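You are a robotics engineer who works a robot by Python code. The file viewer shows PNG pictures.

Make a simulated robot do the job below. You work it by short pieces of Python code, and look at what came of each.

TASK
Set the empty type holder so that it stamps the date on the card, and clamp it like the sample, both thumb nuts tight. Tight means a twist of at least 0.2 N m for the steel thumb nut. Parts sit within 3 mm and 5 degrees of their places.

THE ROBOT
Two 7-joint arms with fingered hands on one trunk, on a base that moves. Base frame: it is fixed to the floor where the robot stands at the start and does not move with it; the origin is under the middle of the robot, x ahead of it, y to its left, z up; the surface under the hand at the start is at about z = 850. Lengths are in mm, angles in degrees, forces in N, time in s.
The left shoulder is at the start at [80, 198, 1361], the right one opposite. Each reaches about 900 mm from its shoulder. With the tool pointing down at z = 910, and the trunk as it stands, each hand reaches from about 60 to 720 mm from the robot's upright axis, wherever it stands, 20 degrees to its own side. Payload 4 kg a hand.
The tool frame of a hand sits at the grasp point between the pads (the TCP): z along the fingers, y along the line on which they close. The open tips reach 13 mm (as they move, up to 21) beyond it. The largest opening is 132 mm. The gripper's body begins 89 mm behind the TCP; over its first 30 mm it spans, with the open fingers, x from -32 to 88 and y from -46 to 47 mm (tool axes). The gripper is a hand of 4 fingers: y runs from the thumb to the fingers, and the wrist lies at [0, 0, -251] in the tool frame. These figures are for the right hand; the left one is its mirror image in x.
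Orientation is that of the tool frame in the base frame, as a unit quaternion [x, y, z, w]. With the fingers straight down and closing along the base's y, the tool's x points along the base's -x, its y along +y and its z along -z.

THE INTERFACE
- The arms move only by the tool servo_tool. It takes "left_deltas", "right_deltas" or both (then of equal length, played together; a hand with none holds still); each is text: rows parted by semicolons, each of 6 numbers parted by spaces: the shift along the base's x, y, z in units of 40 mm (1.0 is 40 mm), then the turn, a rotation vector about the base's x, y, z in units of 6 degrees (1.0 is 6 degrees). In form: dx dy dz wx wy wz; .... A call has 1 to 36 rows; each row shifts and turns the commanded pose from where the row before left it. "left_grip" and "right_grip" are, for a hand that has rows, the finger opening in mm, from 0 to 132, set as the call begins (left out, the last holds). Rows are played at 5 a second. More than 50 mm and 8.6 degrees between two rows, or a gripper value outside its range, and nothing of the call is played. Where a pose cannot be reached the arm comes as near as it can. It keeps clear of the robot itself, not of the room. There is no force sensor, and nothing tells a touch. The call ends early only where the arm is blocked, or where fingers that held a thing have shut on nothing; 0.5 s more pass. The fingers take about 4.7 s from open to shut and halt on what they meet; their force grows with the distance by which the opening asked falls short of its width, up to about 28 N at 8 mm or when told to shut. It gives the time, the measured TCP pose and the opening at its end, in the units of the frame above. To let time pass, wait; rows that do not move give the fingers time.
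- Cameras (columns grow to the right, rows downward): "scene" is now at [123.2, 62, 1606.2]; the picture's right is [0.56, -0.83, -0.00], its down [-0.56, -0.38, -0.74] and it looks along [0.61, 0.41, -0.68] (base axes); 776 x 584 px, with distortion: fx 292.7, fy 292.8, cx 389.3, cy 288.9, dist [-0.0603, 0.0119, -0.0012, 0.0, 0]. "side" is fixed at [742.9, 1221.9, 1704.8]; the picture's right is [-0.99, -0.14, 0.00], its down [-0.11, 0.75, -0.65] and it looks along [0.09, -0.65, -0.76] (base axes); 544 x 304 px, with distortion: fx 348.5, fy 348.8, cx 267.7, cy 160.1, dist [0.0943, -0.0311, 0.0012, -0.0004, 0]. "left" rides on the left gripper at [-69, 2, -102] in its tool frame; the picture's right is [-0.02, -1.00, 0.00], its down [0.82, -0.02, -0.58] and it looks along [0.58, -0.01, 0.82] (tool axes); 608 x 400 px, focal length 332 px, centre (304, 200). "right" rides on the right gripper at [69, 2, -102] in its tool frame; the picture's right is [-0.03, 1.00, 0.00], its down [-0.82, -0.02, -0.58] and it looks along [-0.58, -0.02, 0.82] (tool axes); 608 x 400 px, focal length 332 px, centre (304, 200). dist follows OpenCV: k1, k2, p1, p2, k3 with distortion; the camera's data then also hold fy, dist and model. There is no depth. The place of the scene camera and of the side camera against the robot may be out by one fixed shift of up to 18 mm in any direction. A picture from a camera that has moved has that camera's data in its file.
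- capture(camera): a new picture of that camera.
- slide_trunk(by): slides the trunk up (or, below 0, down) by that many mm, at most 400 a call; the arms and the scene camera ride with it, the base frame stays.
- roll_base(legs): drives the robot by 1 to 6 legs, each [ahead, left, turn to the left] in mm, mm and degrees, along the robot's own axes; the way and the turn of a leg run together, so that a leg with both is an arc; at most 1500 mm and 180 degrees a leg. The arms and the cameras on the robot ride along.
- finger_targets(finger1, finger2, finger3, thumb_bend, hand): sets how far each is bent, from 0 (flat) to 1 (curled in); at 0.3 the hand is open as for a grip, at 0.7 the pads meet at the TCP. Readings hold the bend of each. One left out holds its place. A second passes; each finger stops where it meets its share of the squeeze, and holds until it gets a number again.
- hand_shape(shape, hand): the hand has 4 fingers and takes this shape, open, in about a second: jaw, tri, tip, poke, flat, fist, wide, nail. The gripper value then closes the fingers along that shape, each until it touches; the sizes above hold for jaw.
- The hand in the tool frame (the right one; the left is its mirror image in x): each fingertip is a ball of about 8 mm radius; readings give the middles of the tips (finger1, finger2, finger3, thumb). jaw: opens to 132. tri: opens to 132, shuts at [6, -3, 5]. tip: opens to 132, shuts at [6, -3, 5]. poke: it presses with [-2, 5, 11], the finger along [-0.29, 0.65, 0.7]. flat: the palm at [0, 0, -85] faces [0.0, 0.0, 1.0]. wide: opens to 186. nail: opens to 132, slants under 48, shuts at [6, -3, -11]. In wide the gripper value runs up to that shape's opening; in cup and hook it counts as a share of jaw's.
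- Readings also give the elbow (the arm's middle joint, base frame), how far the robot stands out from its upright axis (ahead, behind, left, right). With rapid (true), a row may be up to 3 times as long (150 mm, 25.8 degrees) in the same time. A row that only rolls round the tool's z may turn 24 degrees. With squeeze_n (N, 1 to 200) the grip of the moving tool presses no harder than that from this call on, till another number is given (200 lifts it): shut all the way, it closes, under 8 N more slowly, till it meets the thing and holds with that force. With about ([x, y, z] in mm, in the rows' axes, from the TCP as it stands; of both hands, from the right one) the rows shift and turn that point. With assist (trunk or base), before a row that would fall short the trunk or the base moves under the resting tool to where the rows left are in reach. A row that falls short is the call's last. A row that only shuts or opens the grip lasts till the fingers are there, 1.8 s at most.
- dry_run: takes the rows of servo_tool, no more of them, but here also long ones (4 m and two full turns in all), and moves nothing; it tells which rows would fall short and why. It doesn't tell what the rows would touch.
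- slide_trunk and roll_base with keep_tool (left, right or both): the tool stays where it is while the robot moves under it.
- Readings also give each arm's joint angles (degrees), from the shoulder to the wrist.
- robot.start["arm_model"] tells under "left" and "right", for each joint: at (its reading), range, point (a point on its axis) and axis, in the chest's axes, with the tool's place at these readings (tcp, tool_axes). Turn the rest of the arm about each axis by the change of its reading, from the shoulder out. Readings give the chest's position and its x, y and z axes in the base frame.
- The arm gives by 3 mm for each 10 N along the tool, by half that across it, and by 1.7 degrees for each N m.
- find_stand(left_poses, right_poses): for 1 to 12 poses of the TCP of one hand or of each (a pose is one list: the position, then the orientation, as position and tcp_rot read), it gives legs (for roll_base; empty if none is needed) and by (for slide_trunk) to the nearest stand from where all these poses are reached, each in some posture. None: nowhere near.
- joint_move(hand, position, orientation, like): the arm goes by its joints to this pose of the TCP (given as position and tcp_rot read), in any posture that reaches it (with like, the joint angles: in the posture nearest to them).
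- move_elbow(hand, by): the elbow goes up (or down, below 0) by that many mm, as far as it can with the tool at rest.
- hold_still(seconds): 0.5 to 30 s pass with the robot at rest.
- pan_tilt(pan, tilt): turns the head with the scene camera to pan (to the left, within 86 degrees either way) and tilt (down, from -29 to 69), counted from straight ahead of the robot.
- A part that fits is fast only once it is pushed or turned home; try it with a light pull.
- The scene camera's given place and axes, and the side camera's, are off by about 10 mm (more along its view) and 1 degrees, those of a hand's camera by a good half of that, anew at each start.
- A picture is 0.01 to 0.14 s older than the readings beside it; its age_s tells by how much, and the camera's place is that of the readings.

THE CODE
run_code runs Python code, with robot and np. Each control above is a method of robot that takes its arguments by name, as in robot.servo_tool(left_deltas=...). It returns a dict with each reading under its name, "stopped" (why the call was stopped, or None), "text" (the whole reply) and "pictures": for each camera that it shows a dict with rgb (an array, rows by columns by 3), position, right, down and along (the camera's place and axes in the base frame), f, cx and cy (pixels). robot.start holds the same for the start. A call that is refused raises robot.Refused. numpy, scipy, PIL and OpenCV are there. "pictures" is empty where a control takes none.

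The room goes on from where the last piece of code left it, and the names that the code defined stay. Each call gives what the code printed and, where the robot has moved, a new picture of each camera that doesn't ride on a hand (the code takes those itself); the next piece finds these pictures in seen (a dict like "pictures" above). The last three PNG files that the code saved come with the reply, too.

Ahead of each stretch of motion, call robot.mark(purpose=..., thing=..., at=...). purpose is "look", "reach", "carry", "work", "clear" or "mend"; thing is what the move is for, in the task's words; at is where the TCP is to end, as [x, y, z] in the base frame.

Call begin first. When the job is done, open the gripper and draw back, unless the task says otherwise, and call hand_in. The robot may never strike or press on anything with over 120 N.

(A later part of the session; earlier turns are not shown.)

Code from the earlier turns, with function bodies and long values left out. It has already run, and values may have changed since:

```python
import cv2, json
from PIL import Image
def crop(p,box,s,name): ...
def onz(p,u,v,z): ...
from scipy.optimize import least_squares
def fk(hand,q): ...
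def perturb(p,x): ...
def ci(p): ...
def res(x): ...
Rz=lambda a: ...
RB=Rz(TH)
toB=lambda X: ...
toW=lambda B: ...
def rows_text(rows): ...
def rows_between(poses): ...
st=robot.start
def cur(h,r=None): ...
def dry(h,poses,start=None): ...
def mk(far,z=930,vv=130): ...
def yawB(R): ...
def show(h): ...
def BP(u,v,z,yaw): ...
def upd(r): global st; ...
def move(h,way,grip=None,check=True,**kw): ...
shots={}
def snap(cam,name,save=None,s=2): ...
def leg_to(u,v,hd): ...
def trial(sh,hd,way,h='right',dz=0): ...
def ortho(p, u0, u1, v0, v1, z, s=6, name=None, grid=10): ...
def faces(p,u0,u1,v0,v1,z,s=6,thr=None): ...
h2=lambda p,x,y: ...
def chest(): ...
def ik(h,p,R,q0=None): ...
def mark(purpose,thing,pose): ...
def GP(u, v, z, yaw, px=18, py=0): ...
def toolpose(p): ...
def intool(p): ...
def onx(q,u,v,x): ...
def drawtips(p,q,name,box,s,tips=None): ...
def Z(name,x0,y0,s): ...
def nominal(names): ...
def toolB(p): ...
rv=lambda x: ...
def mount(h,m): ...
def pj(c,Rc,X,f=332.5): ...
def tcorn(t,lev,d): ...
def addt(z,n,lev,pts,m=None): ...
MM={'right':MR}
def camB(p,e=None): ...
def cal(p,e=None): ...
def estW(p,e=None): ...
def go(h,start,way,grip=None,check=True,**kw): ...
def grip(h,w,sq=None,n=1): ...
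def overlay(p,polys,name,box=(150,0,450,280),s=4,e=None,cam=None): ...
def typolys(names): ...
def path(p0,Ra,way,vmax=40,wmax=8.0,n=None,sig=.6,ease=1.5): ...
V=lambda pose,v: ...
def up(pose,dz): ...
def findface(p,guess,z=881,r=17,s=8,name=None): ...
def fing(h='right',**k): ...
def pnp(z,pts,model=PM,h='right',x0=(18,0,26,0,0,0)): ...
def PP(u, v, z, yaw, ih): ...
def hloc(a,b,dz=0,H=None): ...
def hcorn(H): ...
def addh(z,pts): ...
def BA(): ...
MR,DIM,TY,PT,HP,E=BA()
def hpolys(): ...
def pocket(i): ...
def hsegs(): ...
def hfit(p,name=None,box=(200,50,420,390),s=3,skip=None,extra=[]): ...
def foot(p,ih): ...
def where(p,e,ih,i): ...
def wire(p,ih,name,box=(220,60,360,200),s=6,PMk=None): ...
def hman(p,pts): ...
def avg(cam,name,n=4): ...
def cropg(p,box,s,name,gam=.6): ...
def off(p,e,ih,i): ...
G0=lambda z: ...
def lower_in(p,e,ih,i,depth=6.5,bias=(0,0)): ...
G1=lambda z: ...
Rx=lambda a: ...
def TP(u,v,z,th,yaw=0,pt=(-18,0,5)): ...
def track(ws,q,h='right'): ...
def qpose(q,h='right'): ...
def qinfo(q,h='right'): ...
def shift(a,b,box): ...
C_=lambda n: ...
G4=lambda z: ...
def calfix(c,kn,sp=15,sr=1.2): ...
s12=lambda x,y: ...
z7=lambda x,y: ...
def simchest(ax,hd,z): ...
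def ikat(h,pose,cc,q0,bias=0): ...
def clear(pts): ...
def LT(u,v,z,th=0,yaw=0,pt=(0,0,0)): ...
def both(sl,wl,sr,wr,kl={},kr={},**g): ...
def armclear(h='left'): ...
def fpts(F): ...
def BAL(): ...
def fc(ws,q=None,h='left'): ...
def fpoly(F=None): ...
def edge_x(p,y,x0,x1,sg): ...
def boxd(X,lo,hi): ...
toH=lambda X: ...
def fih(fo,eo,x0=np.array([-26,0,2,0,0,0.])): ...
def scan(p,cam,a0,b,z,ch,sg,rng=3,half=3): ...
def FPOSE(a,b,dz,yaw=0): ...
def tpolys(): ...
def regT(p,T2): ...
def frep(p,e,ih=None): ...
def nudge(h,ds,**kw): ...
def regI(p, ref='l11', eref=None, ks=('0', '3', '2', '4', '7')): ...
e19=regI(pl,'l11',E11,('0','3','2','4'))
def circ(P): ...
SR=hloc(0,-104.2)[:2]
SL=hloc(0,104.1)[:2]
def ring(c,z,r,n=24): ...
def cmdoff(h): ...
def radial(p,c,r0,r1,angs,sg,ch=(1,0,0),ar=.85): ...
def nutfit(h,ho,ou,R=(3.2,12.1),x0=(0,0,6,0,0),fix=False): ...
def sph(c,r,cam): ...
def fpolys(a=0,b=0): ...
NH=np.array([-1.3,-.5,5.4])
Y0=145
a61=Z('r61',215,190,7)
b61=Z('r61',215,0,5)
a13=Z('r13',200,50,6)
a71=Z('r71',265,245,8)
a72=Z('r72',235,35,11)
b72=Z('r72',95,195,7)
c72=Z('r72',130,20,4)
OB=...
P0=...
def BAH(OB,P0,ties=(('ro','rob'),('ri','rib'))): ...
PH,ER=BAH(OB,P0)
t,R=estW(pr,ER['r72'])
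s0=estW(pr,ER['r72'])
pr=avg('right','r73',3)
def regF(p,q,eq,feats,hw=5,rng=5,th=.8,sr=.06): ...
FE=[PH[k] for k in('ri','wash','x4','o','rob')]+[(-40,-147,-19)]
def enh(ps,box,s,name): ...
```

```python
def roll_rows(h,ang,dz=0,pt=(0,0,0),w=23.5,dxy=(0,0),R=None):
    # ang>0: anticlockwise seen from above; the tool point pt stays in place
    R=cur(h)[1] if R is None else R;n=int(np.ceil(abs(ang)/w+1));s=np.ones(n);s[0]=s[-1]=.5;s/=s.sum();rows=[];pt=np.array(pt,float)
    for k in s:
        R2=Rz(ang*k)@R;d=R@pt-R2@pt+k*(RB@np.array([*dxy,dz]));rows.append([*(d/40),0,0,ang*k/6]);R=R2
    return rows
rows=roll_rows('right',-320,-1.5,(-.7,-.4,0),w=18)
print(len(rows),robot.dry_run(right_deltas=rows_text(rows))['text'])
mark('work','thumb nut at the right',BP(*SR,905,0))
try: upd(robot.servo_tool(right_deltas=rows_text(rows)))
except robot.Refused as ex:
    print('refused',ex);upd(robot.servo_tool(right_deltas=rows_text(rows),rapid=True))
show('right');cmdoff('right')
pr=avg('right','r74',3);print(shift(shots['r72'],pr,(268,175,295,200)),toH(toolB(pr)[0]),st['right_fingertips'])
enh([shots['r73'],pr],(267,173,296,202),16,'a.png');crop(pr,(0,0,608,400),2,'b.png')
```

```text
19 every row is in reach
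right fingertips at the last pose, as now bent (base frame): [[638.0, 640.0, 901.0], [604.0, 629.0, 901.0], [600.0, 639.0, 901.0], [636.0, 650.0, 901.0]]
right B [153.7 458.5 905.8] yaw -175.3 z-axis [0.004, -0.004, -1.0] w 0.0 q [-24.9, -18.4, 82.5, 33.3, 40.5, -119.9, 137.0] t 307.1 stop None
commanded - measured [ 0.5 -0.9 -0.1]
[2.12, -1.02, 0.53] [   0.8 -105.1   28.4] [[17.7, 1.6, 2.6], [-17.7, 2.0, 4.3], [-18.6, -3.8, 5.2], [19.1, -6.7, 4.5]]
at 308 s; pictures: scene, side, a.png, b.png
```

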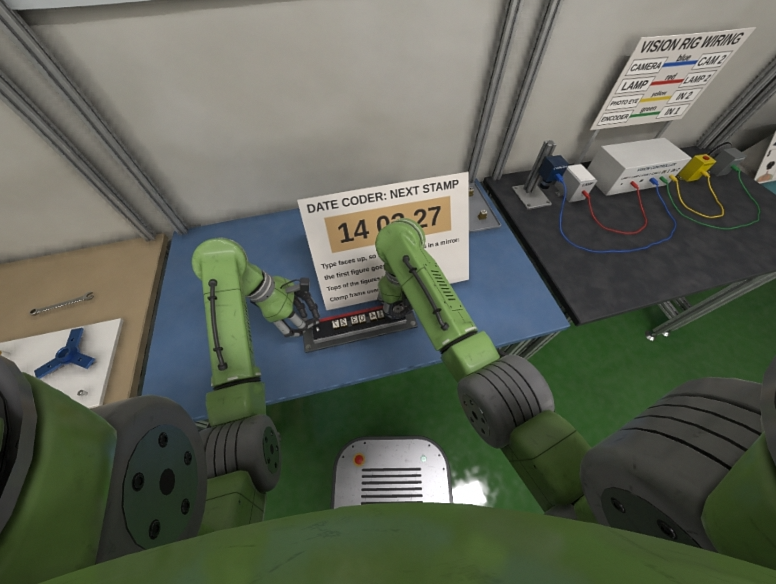

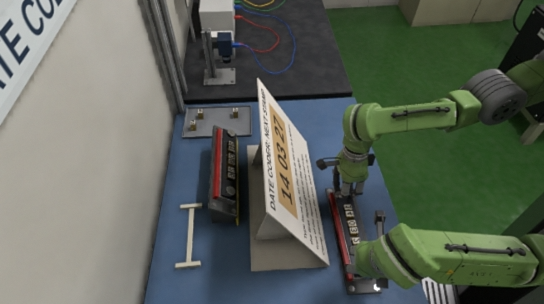

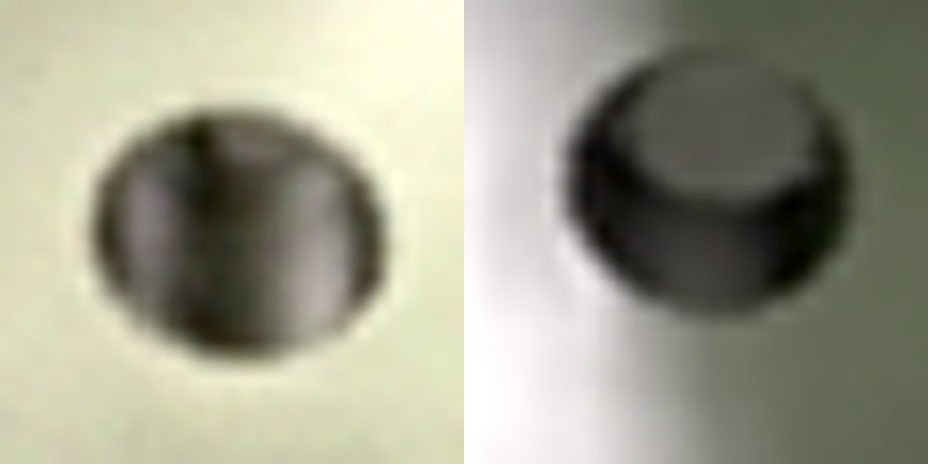

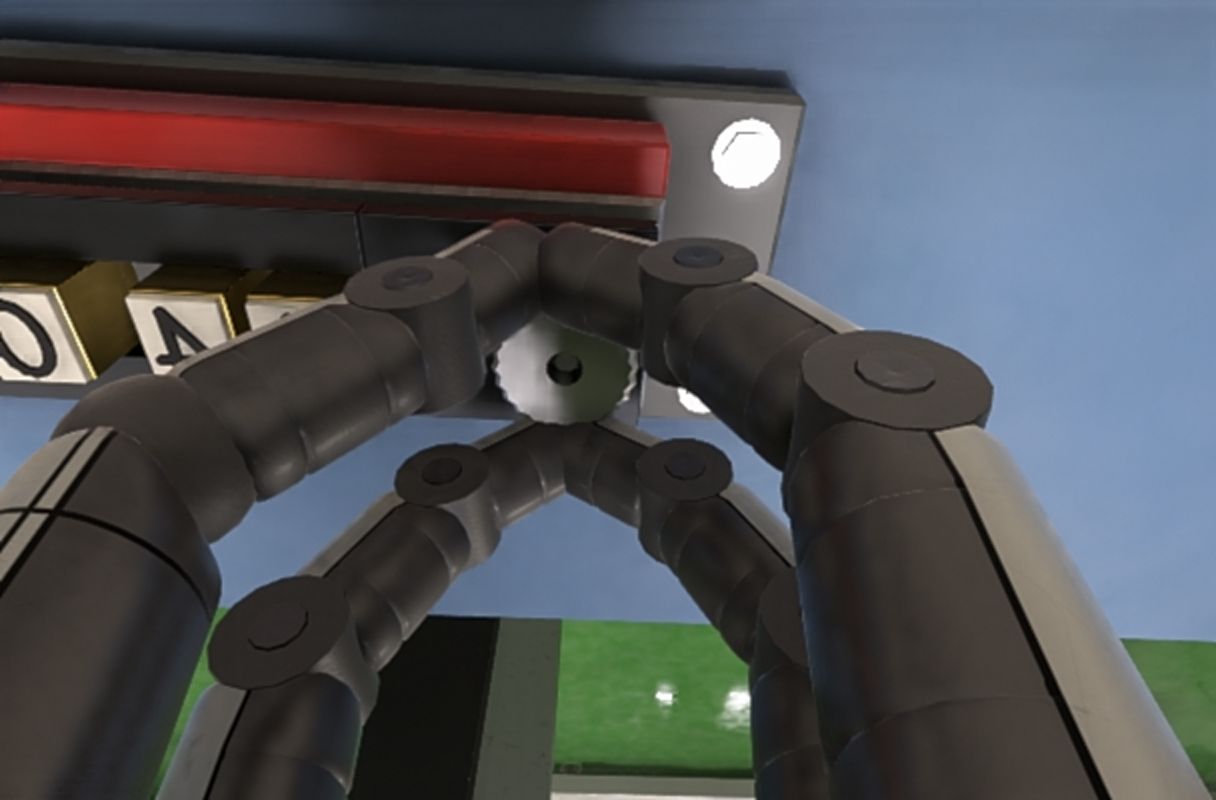

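```python
mt,mR=mount('right',MM['right'])
def onx(px,x,h='right'):
    mt,mR=mount(h,MM[h]);d=mR@np.array([(px[0]/2-.25-303.5)/332.5,(px[1]/2-.25-199.5)/332.5,1]);return mt+d*(x-mt[0])/d[0]
print('shut r73',onx((408,280),27),onx((711,257),27),onx((431,472),-9),onx((700,466),-9),onx((266,626),-9),onx((912,371),27))
print('22 r65',onx((321,287),27),onx((808,256),27),onx((360,476),-9),onx((778,466),-9))
print('left 38',onx((328,319),-27,'left'),onx((840,347),-27,'left'),onx((371,496),9,'left'),onx((823,507),9,'left'))
z=Z('r74',0,0,2);c=cal(pr)
print(toH(toB(onz(c,*z(667,143)[1:],875.3))),toH(toB(onz(c,*z(661,198)[1:],875.3))),toH(toB(onz(c,*z(746,153)[1:],859.5))),toH(toB(onz(c,267+(720-464+.5)/16-.5,173+122.5/16-.5,896.2))))
```

```text
shut r73 [ 27.  -17.  -15.4] [ 27.   22.2 -11.3] [ -9.  -21.8 -11. ] [ -9.   22.2 -11.3] [ -9.  -36.6 -40.5] [ 27.   37.7 -40.2]
22 r65 [ 27.  -27.8 -16.7] [ 27.   34.7 -12. ] [ -9.  -33.4 -11.6] [ -9.   34.7 -11.8]
left 38 [-27.   41.  -12.3] [-27.  -34.5 -16.2] [  9.   41.  -12.5] [  9.  -40.7 -12.1]
[  33.9 -121.4   -2.1] [  24.  -121.4   -2.1] [  29.2 -139.3  -17.9] [  -0.1 -105.    18.8]
at 308 s; pictures: none, as the robot has not moved
```

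```python
def do(h,rows,**kw):
    upd(robot.servo_tool(**{h+'_deltas':rows_text(rows)},**kw));show(h)
grip('right',16)
p75=avg('right','r75',2)
do('right',roll_rows('right',275,-2.5,dxy=(-.7,.4)));cmdoff('right')
pr=avg('right','r76',3);print(toH(toolB(pr)[0]))
enh([shots['r74'],p75,pr],(264,168,299,203),13,'a.png')
t=toolB(pr)[0];overlay(pr,fpolys()+[(ring(t,896.2,1.8),(255,0,0))],'b.png',(150,40,430,300),4)
```

```text
w 14.9 [[17.3, 15.7, 4.3], [-18.3, 15.8, 5.4], [-17.9, -16.8, 5.7], [18.7, -16.1, 6.1]] t 311.2 None
right B [152.7 458.2 903.1] yaw 100.2 z-axis [-0.007, -0.001, -1.0] w 14.9 q [-24.8, -6.5, 49.3, 66.3, 54.4, -140.8, -124.8] t 314.7 stop None
commanded - measured [ 0.2 -0.   1. ]
[  -0.3 -104.8   25.9]
at 316 s; pictures: scene, side, a.png, b.png
```

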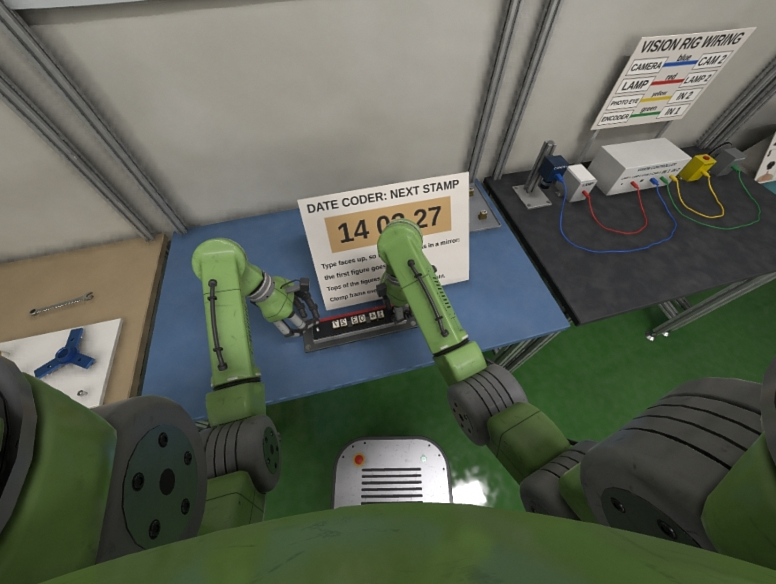

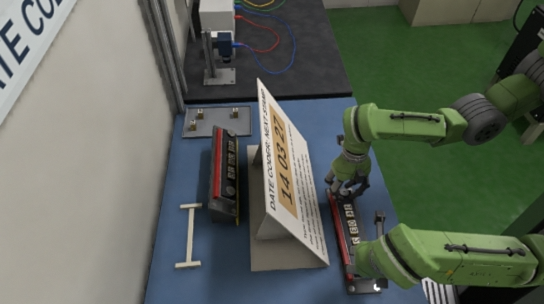

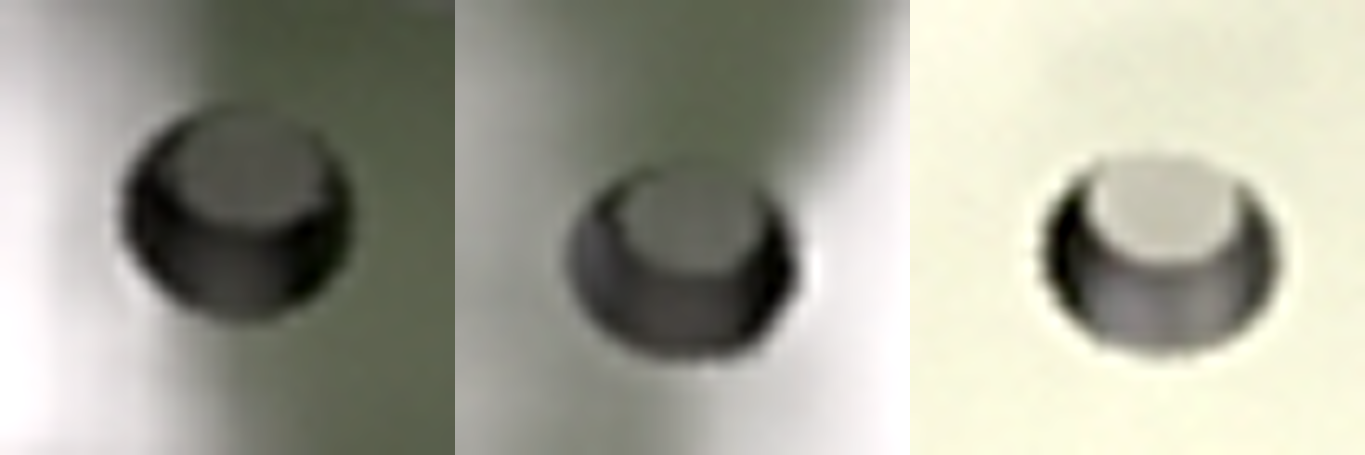

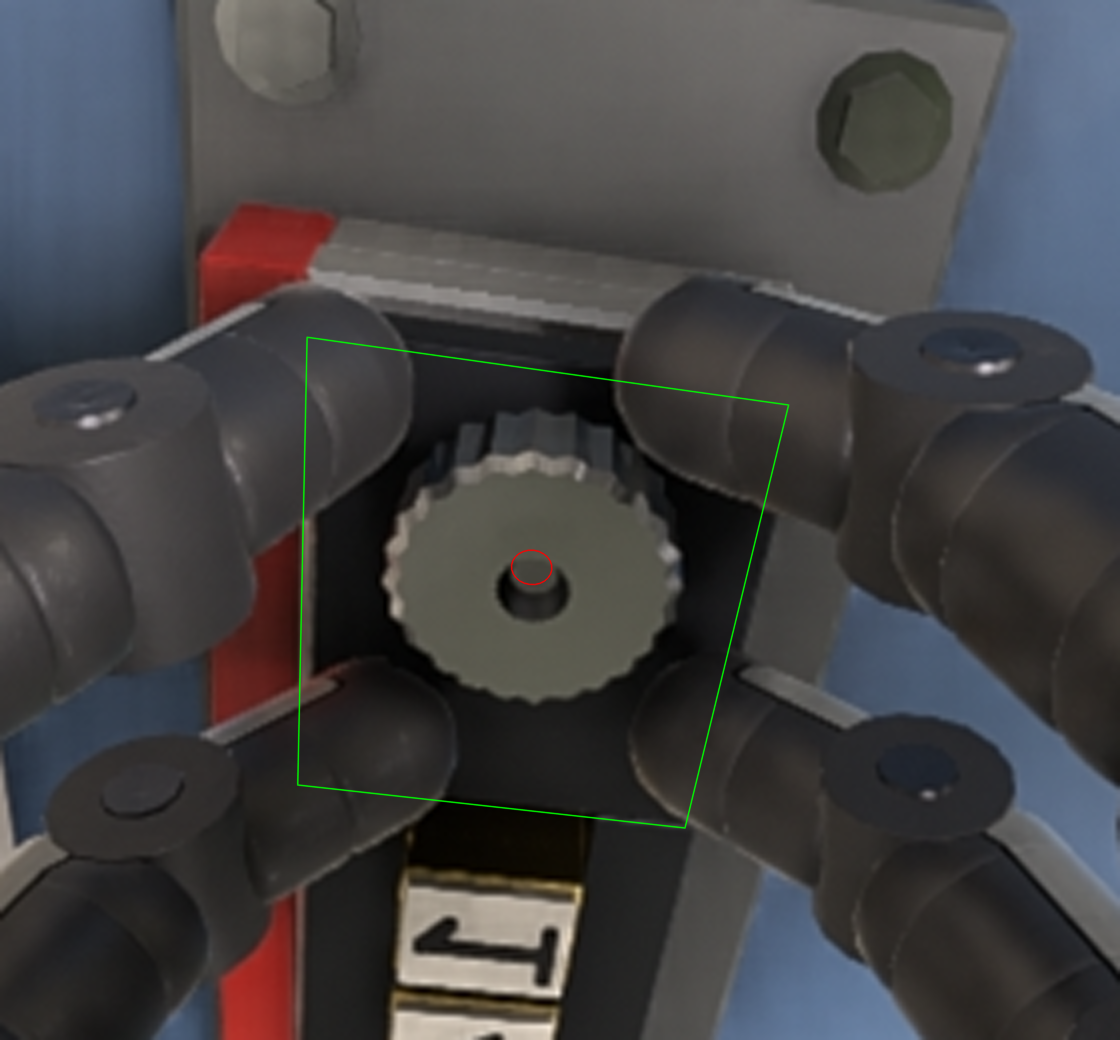

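```python
grip('right',0,10)
p77=avg('right','r77',1)
do('right',roll_rows('right',-280,-1.5));cmdoff('right')
pr=avg('right','r78',2);print(toH(toolB(pr)[0]),st['right_fingertips'])
enh([shots['r76'],p77,pr],(264,168,299,203),13,'a.png')
enh([p77,pr],(236,140,330,225),8,'b.png')
```

```text
w 0.0 [[18.6, 7.3, 5.3], [-17.7, 6.0, 5.6], [-18.6, -6.5, 4.5], [19.2, -5.7, 5.4]] t 318.6 None
right B [152.  458.3 902.8] yaw 179.8 z-axis [-0.003, -0.006, -1.0] w 0.0 q [-24.9, -18.9, 86.2, 27.9, 39.1, -117.4, 140.6] t 322.1 stop None
commanded - measured [ 1.  -0.1 -0.7]
[  -0.2 -105.2   25. ] [[18.3, 3.3, 4.6], [-18.3, 3.7, 4.5], [-18.4, -3.1, 2.3], [19.1, -4.5, 5.1]]
at 323 s; pictures: scene, side, a.png, b.png
```

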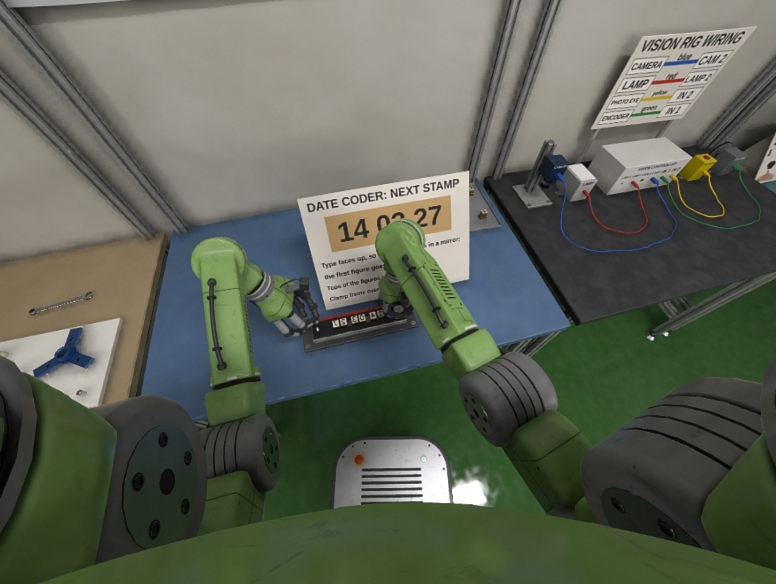

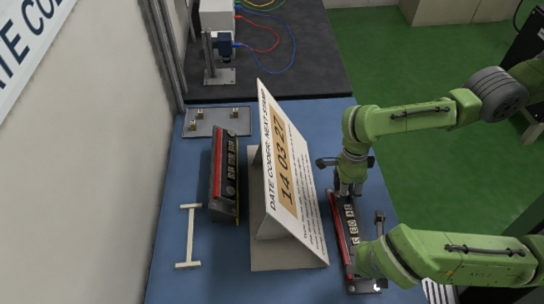

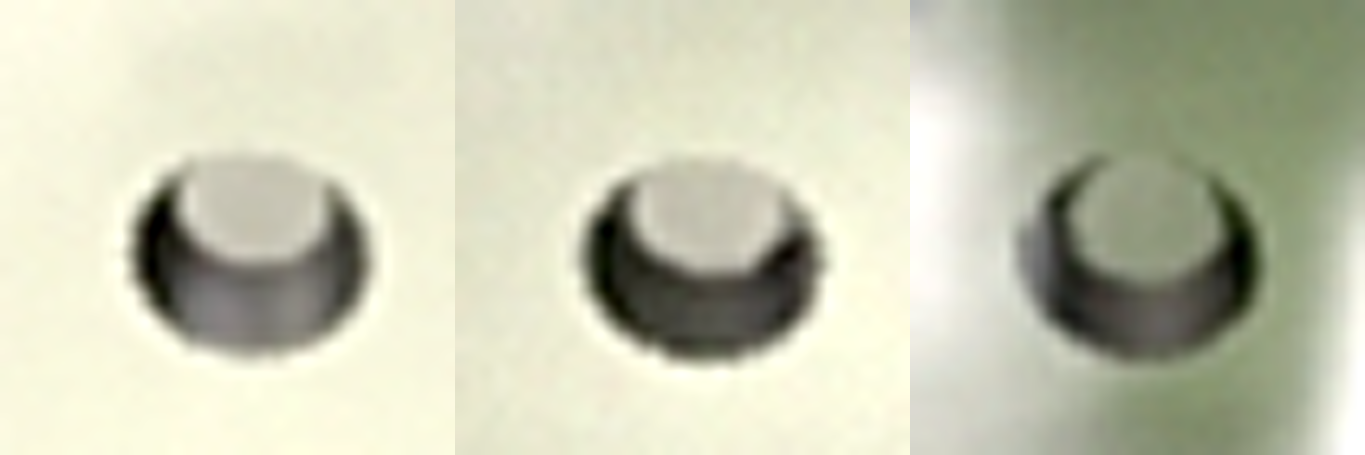

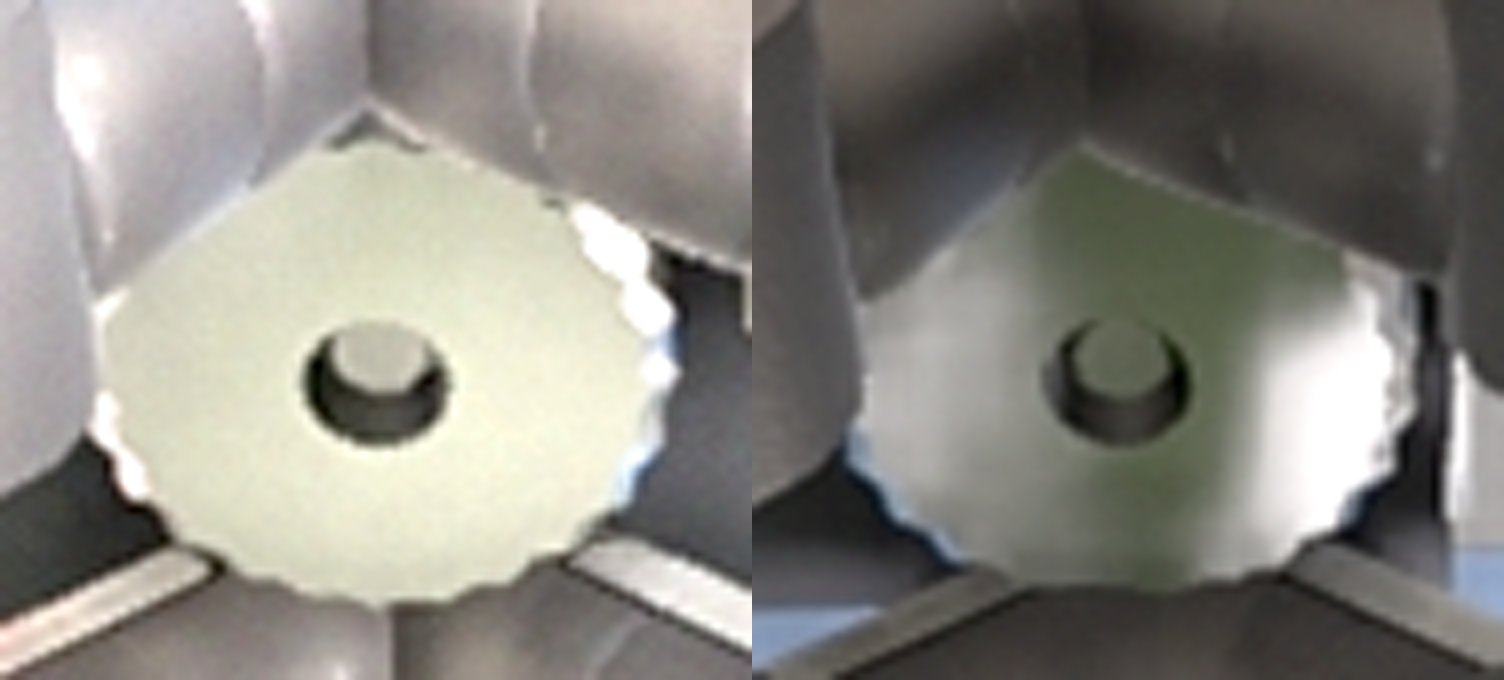

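```python
p=shots['l26'];z=Z('l26',220,130,6);t,R=toolB(p);X=toB(onz(cal(p),*z(488,641.5)[1:],857.6));NL=R.T@(X-t);AL=R.T@[0,0,1.];print(NL,AL)
pl=avg('left','l29',3)
for k in('l26','l27','l28','l29'):
    ho=radial(shots[k],(300.9,236.2),4,11,np.arange(0,360,5),1,ar=.95);print(k,cv2.fitEllipse(ho.astype(np.float32)))
e29=regI(pl,'l19',e19,('2','7'));print(toH(toB(estW(pl,e29)[0]+estW(pl,e29)[1]@NL)))
cropg(pl,(260,195,342,277),12,'a.png',.7);cropg(shots['l26'],(260,195,342,277),12,'b.png',.5)
```

```text
[19.3 -0.5  6.7] [-0.4  0.  -0.9]
l26 ((300.750732421875, 236.6105194091797), (14.389215469360352, 15.535006523132324), 92.59423828125)
l27 ((300.8675537109375, 236.0927734375), (14.829899787902832, 15.315496444702148), 103.3004150390625)
l28 ((300.7218017578125, 236.11898803710938), (14.766611099243164, 15.46744441986084), 112.38970184326172)
l29 ((300.79730224609375, 236.0968475341797), (14.793396949768066, 15.526575088500977), 100.81067657470703)
2 [1.65, 0.33, -0.03, 0.0, -0.0, 0.0] rms 0.36
[  5.3 130.4  52.4]
at 325 s; pictures: a.png, b.png
```

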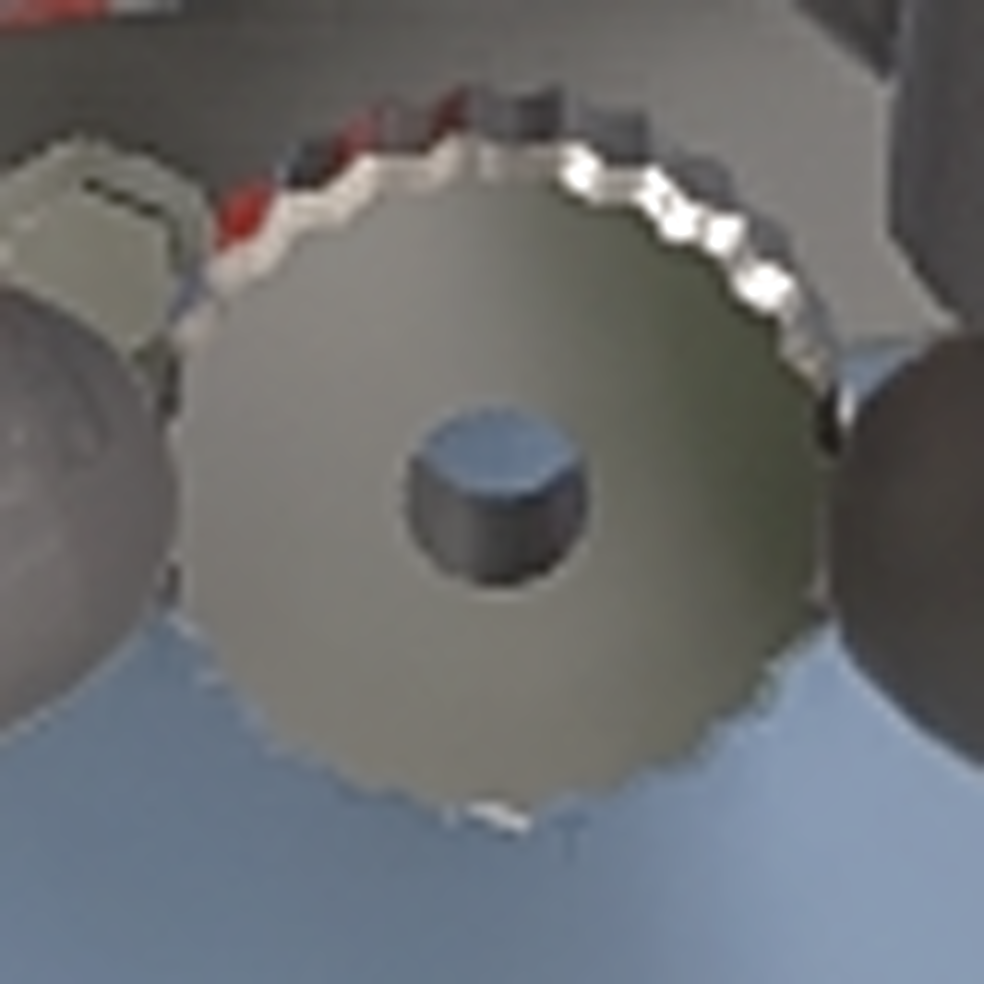

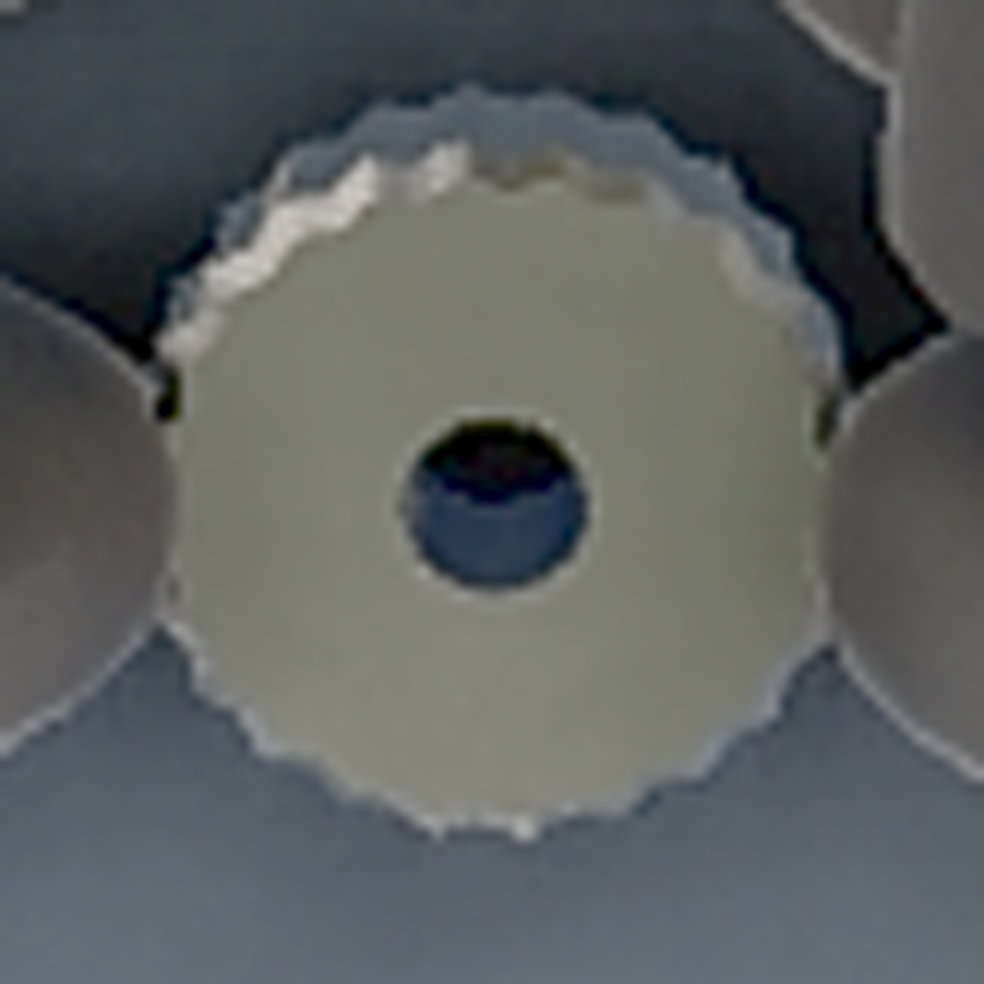

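```python
NL=np.array([18.5,-.5,5.9])
mark('carry','thumb nut for the left stud',LT(*SL,901,-22,-10,pt=NL))
go('left',estW(pl,e29),[V(LT(SL[0],SL[1]+2,915,-22,-10,pt=NL),9),V(LT(*SL,907.7,-22,-10,pt=NL),3.5)])
pl=avg('left','l30',3);cmdoff('left')
e30=regI(pl,'l19',e19,('2','7'));t,R=estW(pl,e30);print('nut bottom',toH(toB(t+R@(NL-9*AL))),np.round(RB.T@R@AL,3).tolist())
overlay(pl,[(ring(SL,896.2,1.9),(255,0,0))],'a.png',(270,205,332,267),14,e30);overlay(pl,tpolys()+fpolys(),'b.png',(180,0,420,300),3,e30)
```

```text
rows 7 left B [155.1 652.  920.2] yaw -100.0 z-axis [-0.066, -0.369, -0.927] w 7.7 q [10.9, -38.2, 78.3, 64.0, 72.3, -133.9, 48.4] t 328.0 stop None
commanded - measured [-2.1 -0.3  0.6]
2 [0.04, 0.86, -0.75, 0.0, -0.0, 0.0] rms 0.27
nut bottom [  0.2 104.   20.9] [0.002, -0.002, 1.0]
at 329 s; pictures: scene, side, a.png, b.png
```

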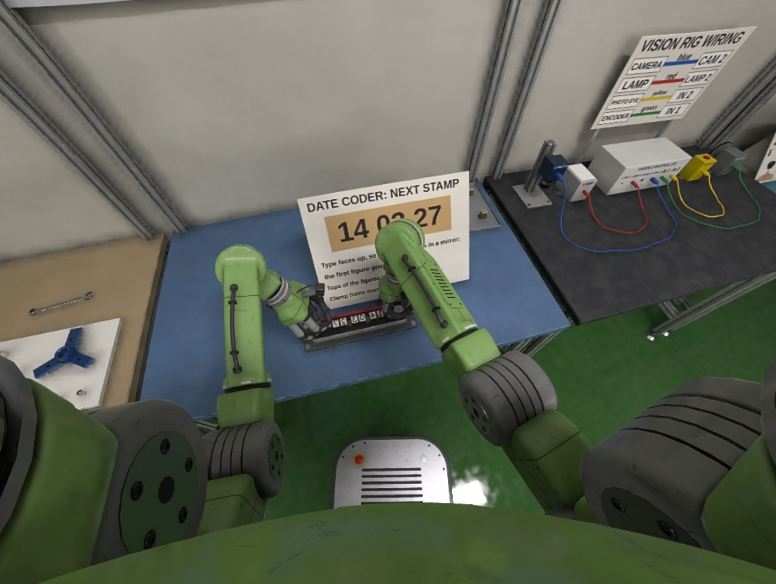

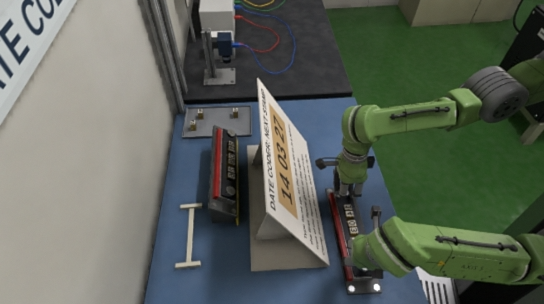

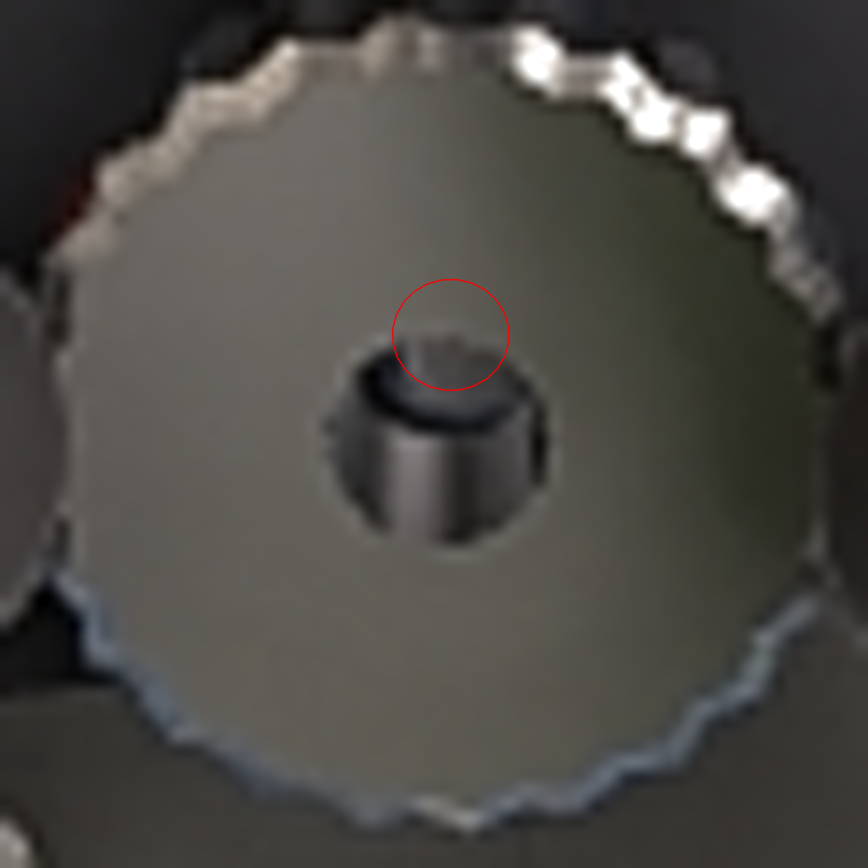

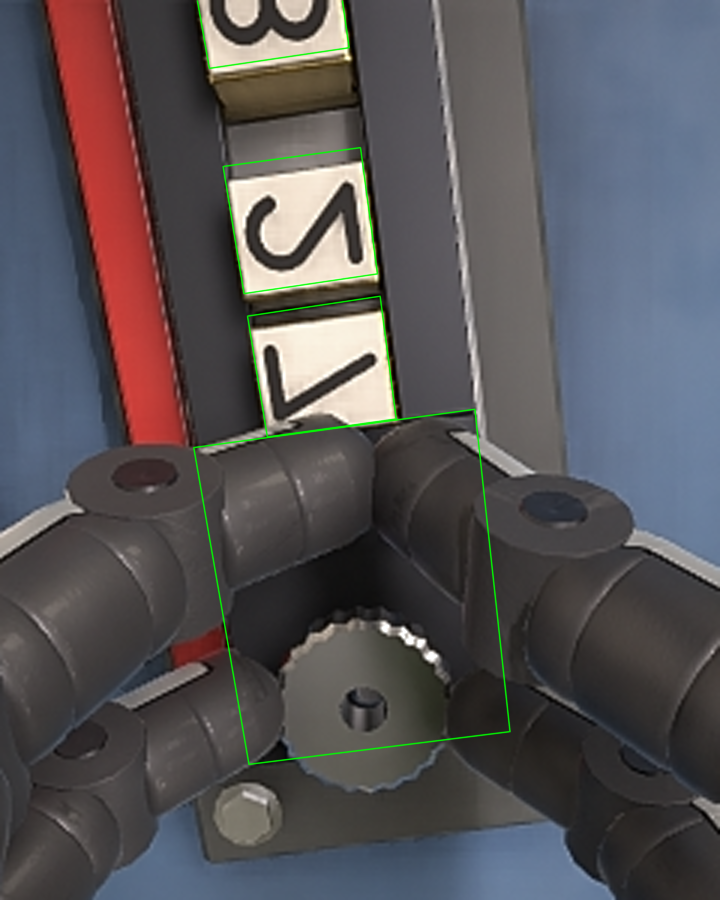

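```python
nudge('left',[(-.3,.2,-.8),(0,0,-1.2),(0,0,-1.2),(0,0,-1.3),(0,0,-1.3),(0,0,-1.2),(0,0,-.8)])
pl=avg('left','l31',2);cmdoff('left')
e31=regI(pl,'l19',e19,('2','3'));t,R=estW(pl,e31);print('nut bottom',toH(toB(t+R@(NL-9*AL))),np.round(RB.T@R@AL,3).tolist(),st['left_fingertips'])
overlay(pl,[(ring(SL,896.2,1.9),(255,0,0))],'a.png',(270,205,332,267),14,e31)
```

```text
left B [153.7 652.2 911.5] yaw -100.0 z-axis [-0.066, -0.369, -0.927] w 7.7 q [10.8, -37.9, 76.7, 64.3, 71.2, -132.3, 47.1] t 332.6 stop None
commanded - measured [-0.9 -0.2  1.1]
1 [0.49, -0.16, 0.05, -0.0, -0.0, 0.0] rms 0.12
nut bottom [ -0.9 103.3  13.5] [0.002, -0.002, 1.0] [[-17.8, 6.3, 5.6], [17.8, 18.3, 4.9], [18.2, -18.6, 4.5], [-17.8, -6.7, 4.7]]
at 333 s; pictures: scene, side, a.png
```

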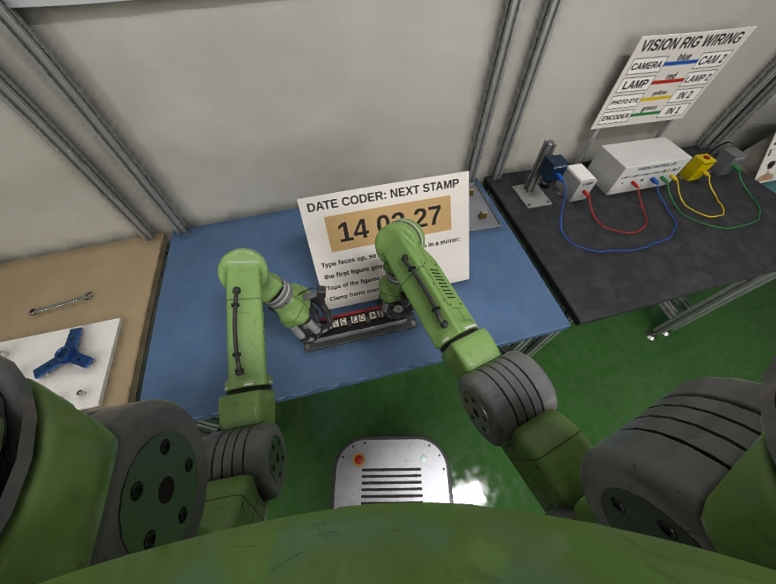

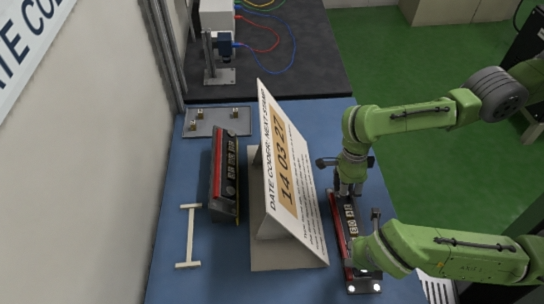

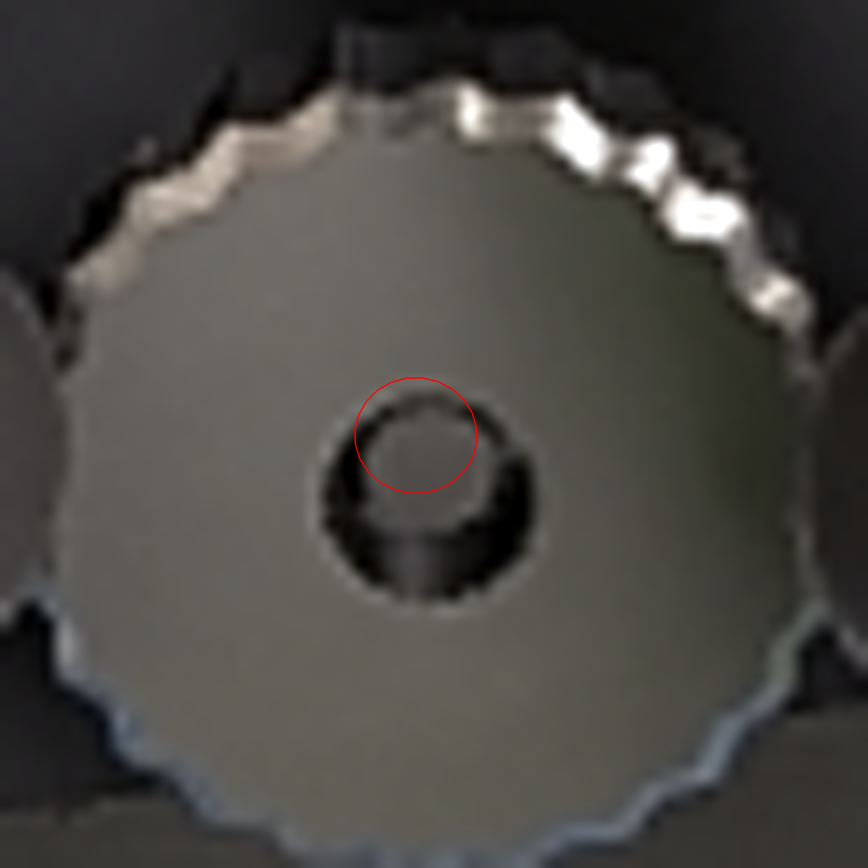

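```python
def do2(rl,rr,**kw):
    n=max(len(rl),len(rr));rl=list(rl)+[[0]*6]*(n-len(rl));rr=list(rr)+[[0]*6]*(n-len(rr))
    a=dict(left_deltas=rows_text(rl),right_deltas=rows_text(rr))
    if n>1:
        t=robot.dry_run(**a)['text']
        if not t.startswith('every'): raise RuntimeError(t)
    upd(robot.servo_tool(**a,**kw))
    if n>1: show('left');show('right')
    else: print('w',st['left_gripper_width'],st['right_gripper_width'],'t',st['clock'],st['stopped'])
Z0=[[0]*6]
sl=estW(pl,np.array([.9,.6,0,0,0,0]))
wl=[V(LT(*SL,905,-18,0,pt=(14,0,5.9)),4),V(BP(*SL,910,-40),8),V(BP(*SL,908,-12),8)]
rl=rows_between(path(*sl,wl,wmax=8,sig=.4));rr=roll_rows('right',280,-.2,dxy=(.1,.3));print(len(rl),len(rr))
tl=rl+roll_rows('left',-280,-1);tr=rr+[[0]*6]*(len(rl)-len(rr))+roll_rows('right',-280,-1)
print(robot.dry_run(left_deltas=rows_text(tl),right_deltas=rows_text(tr))['text'])
for p,R in path(*sl,wl,wmax=8,sig=.4):
    T_=toB(p+np.array([[x,y,5] for x in(-18,18) for y in(-25,25)])@R.T);print(np.linalg.norm(T_[:,:2]-SL,axis=1),T_[:,2]-10-HP[2],T_[:,1]-SL[1])
```

```text
13 13
every row is in reach
left fingertips at the last pose, as now bent (base frame): [[571.0, 862.0, 902.0], [554.0, 829.0, 902.0], [590.0, 823.0, 902.0], [584.0, 860.0, 902.0]]
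right fingertips at the last pose, as now bent (base frame): [[637.0, 638.0, 896.0], [601.0, 632.0, 897.0], [600.0, 638.0, 898.0], [636.0, 648.0, 896.0]]
[41.9 41.9 25.  25. ] [27.  27.  13.5 13.4] [-28.8 -37.5   4.1  -4.6]
[41.3 41.2 25.1 24.9] [27.4 27.3 14.4 14.3] [-29.2 -35.8   4.1  -2.5]
[39.6 39.3 25.5 25. ] [27.9 27.9 16.6 16.6] [-30.2 -30.8   4.    3.3]
[38.7 37.2 27.  24.5] [27.3 26.5 17.6 16.8] [-31.4 -25.6   3.    8.8]
[37.9 35.2 28.5 24.2] [26.  24.6 17.9 16.5] [-32.4 -20.2   1.5  13.8]
[36.9 33.4 29.7 24.8] [24.5 22.8 18.1 16.4] [-33.  -14.5  -0.2  18.3]
[35.5 32.  30.5 25.9] [22.8 21.1 18.2 16.5] [-33.2  -8.7  -2.1  22.4]
[34.  31.  30.9 27.5] [21.  19.7 18.1 16.8] [-32.8  -2.7  -4.1  25.9]
[32.2 30.7 31.  29.4] [19.1 18.4 17.9 17.2] [-31.8   3.2  -6.1  28.9]
[30.9 30.8 30.8 30.7] [17.4 17.4 17.4 17.4] [-30.9   8.5  -8.8  30.7]
[30.8 30.8 30.8 30.8] [16.9 16.9 16.9 16.9] [-30.6  12.7 -12.7  30.6]
[30.8 30.8 30.8 30.8] [16.3 16.3 16.3 16.3] [-29.9  16.4 -16.4  29.9]
[30.8 30.8 30.8 30.8] [15.8 15.8 15.8 15.8] [-28.7  19.6 -19.6  28.7]
[30.8 30.8 30.8 30.8] [15.6 15.6 15.6 15.6] [-28.2  20.7 -20.7  28.2]
at 335 s; pictures: scene, side
```

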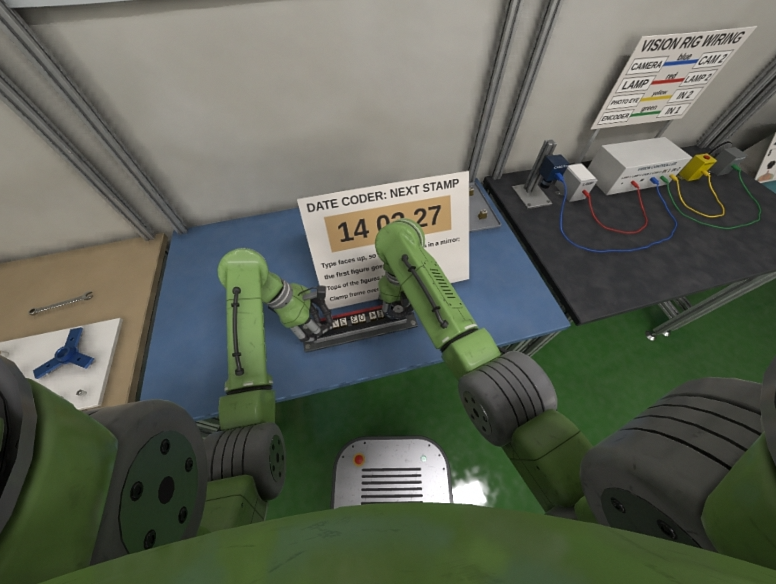

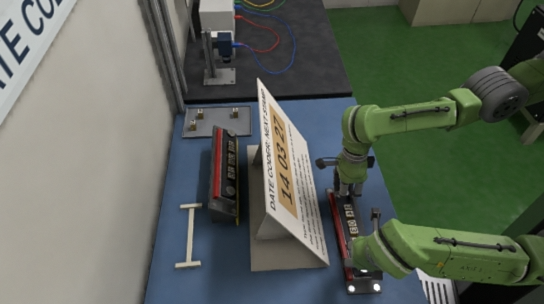

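```python
wl=[V(LT(*SL,907,-19,-2,pt=(15,0,5.9)),4),V(BP(*SL,916,-40),8),V(BP(*SL,910,-12),8)]
rl=rows_between(path(*sl,wl,wmax=8,sig=.4));print(len(rl))
mark('work','thumb nuts',BP(*SL,904,0))
do2(Z0,Z0,left_grip=34,right_grip=16)
p32=avg('left','l32',1)
do2(rl,rr);cmdoff('left');cmdoff('right')
pl=avg('left','l33',2);pr=avg('right','r79',2)
def duo(name='a.png',s=8):
    ims=[]
    for p,box in((pl,(256,150,348,250)),(pr,(236,137,328,237))):
        t,R=toolB(p);print(p['cam'],toH(t),np.round(R[:,2],3).tolist());q=dict(p);q['rgb']=(255*(p['rgb']/255.)**.7).astype(np.uint8)
        overlay(q,[(ring(t,896.2,1.9),(255,0,0))],'tmp.jpg',box,s);ims.append(np.array(Image.open('tmp.jpg')))
    Image.fromarray(np.hstack(ims)).save(name)
duo();cropg(p32,(260,195,342,277),9,'b.png',.7)
```

```text
14
w 33.9 15.7 t 336.8 None
left B [155.1 652.3 914.1] yaw -98.5 z-axis [-0.057, -0.363, -0.93] w 34.0 q [10.5, -38.5, 77.2, 64.6, 70.2, -131.7, 48.3] t 337.7 stop stopped in row 3 (left hand): the arm was blocked (arm near the robot's body); the commanded pose is now the measured one
right B [153.1 458.1 901.2] yaw -170.9 z-axis [0.002, -0.008, -1.0] w 15.3 q [-25.0, -19.1, 85.8, 28.7, 38.7, -117.1, 131.1] t 337.7 stop stopped in row 3 (left hand): the arm was blocked (arm near the robot's body); the commanded pose is now the measured one
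commanded - measured [-1.9  0.7 -0.8]
commanded - measured [-0.1  0.4  0. ]
left [-1.  88.4 35.9] [-0.058, -0.364, -0.93]
right [   0.4 -105.    24.1] [0.002, -0.009, -1.0]
at 338 s; pictures: scene, side, a.png, b.png
```

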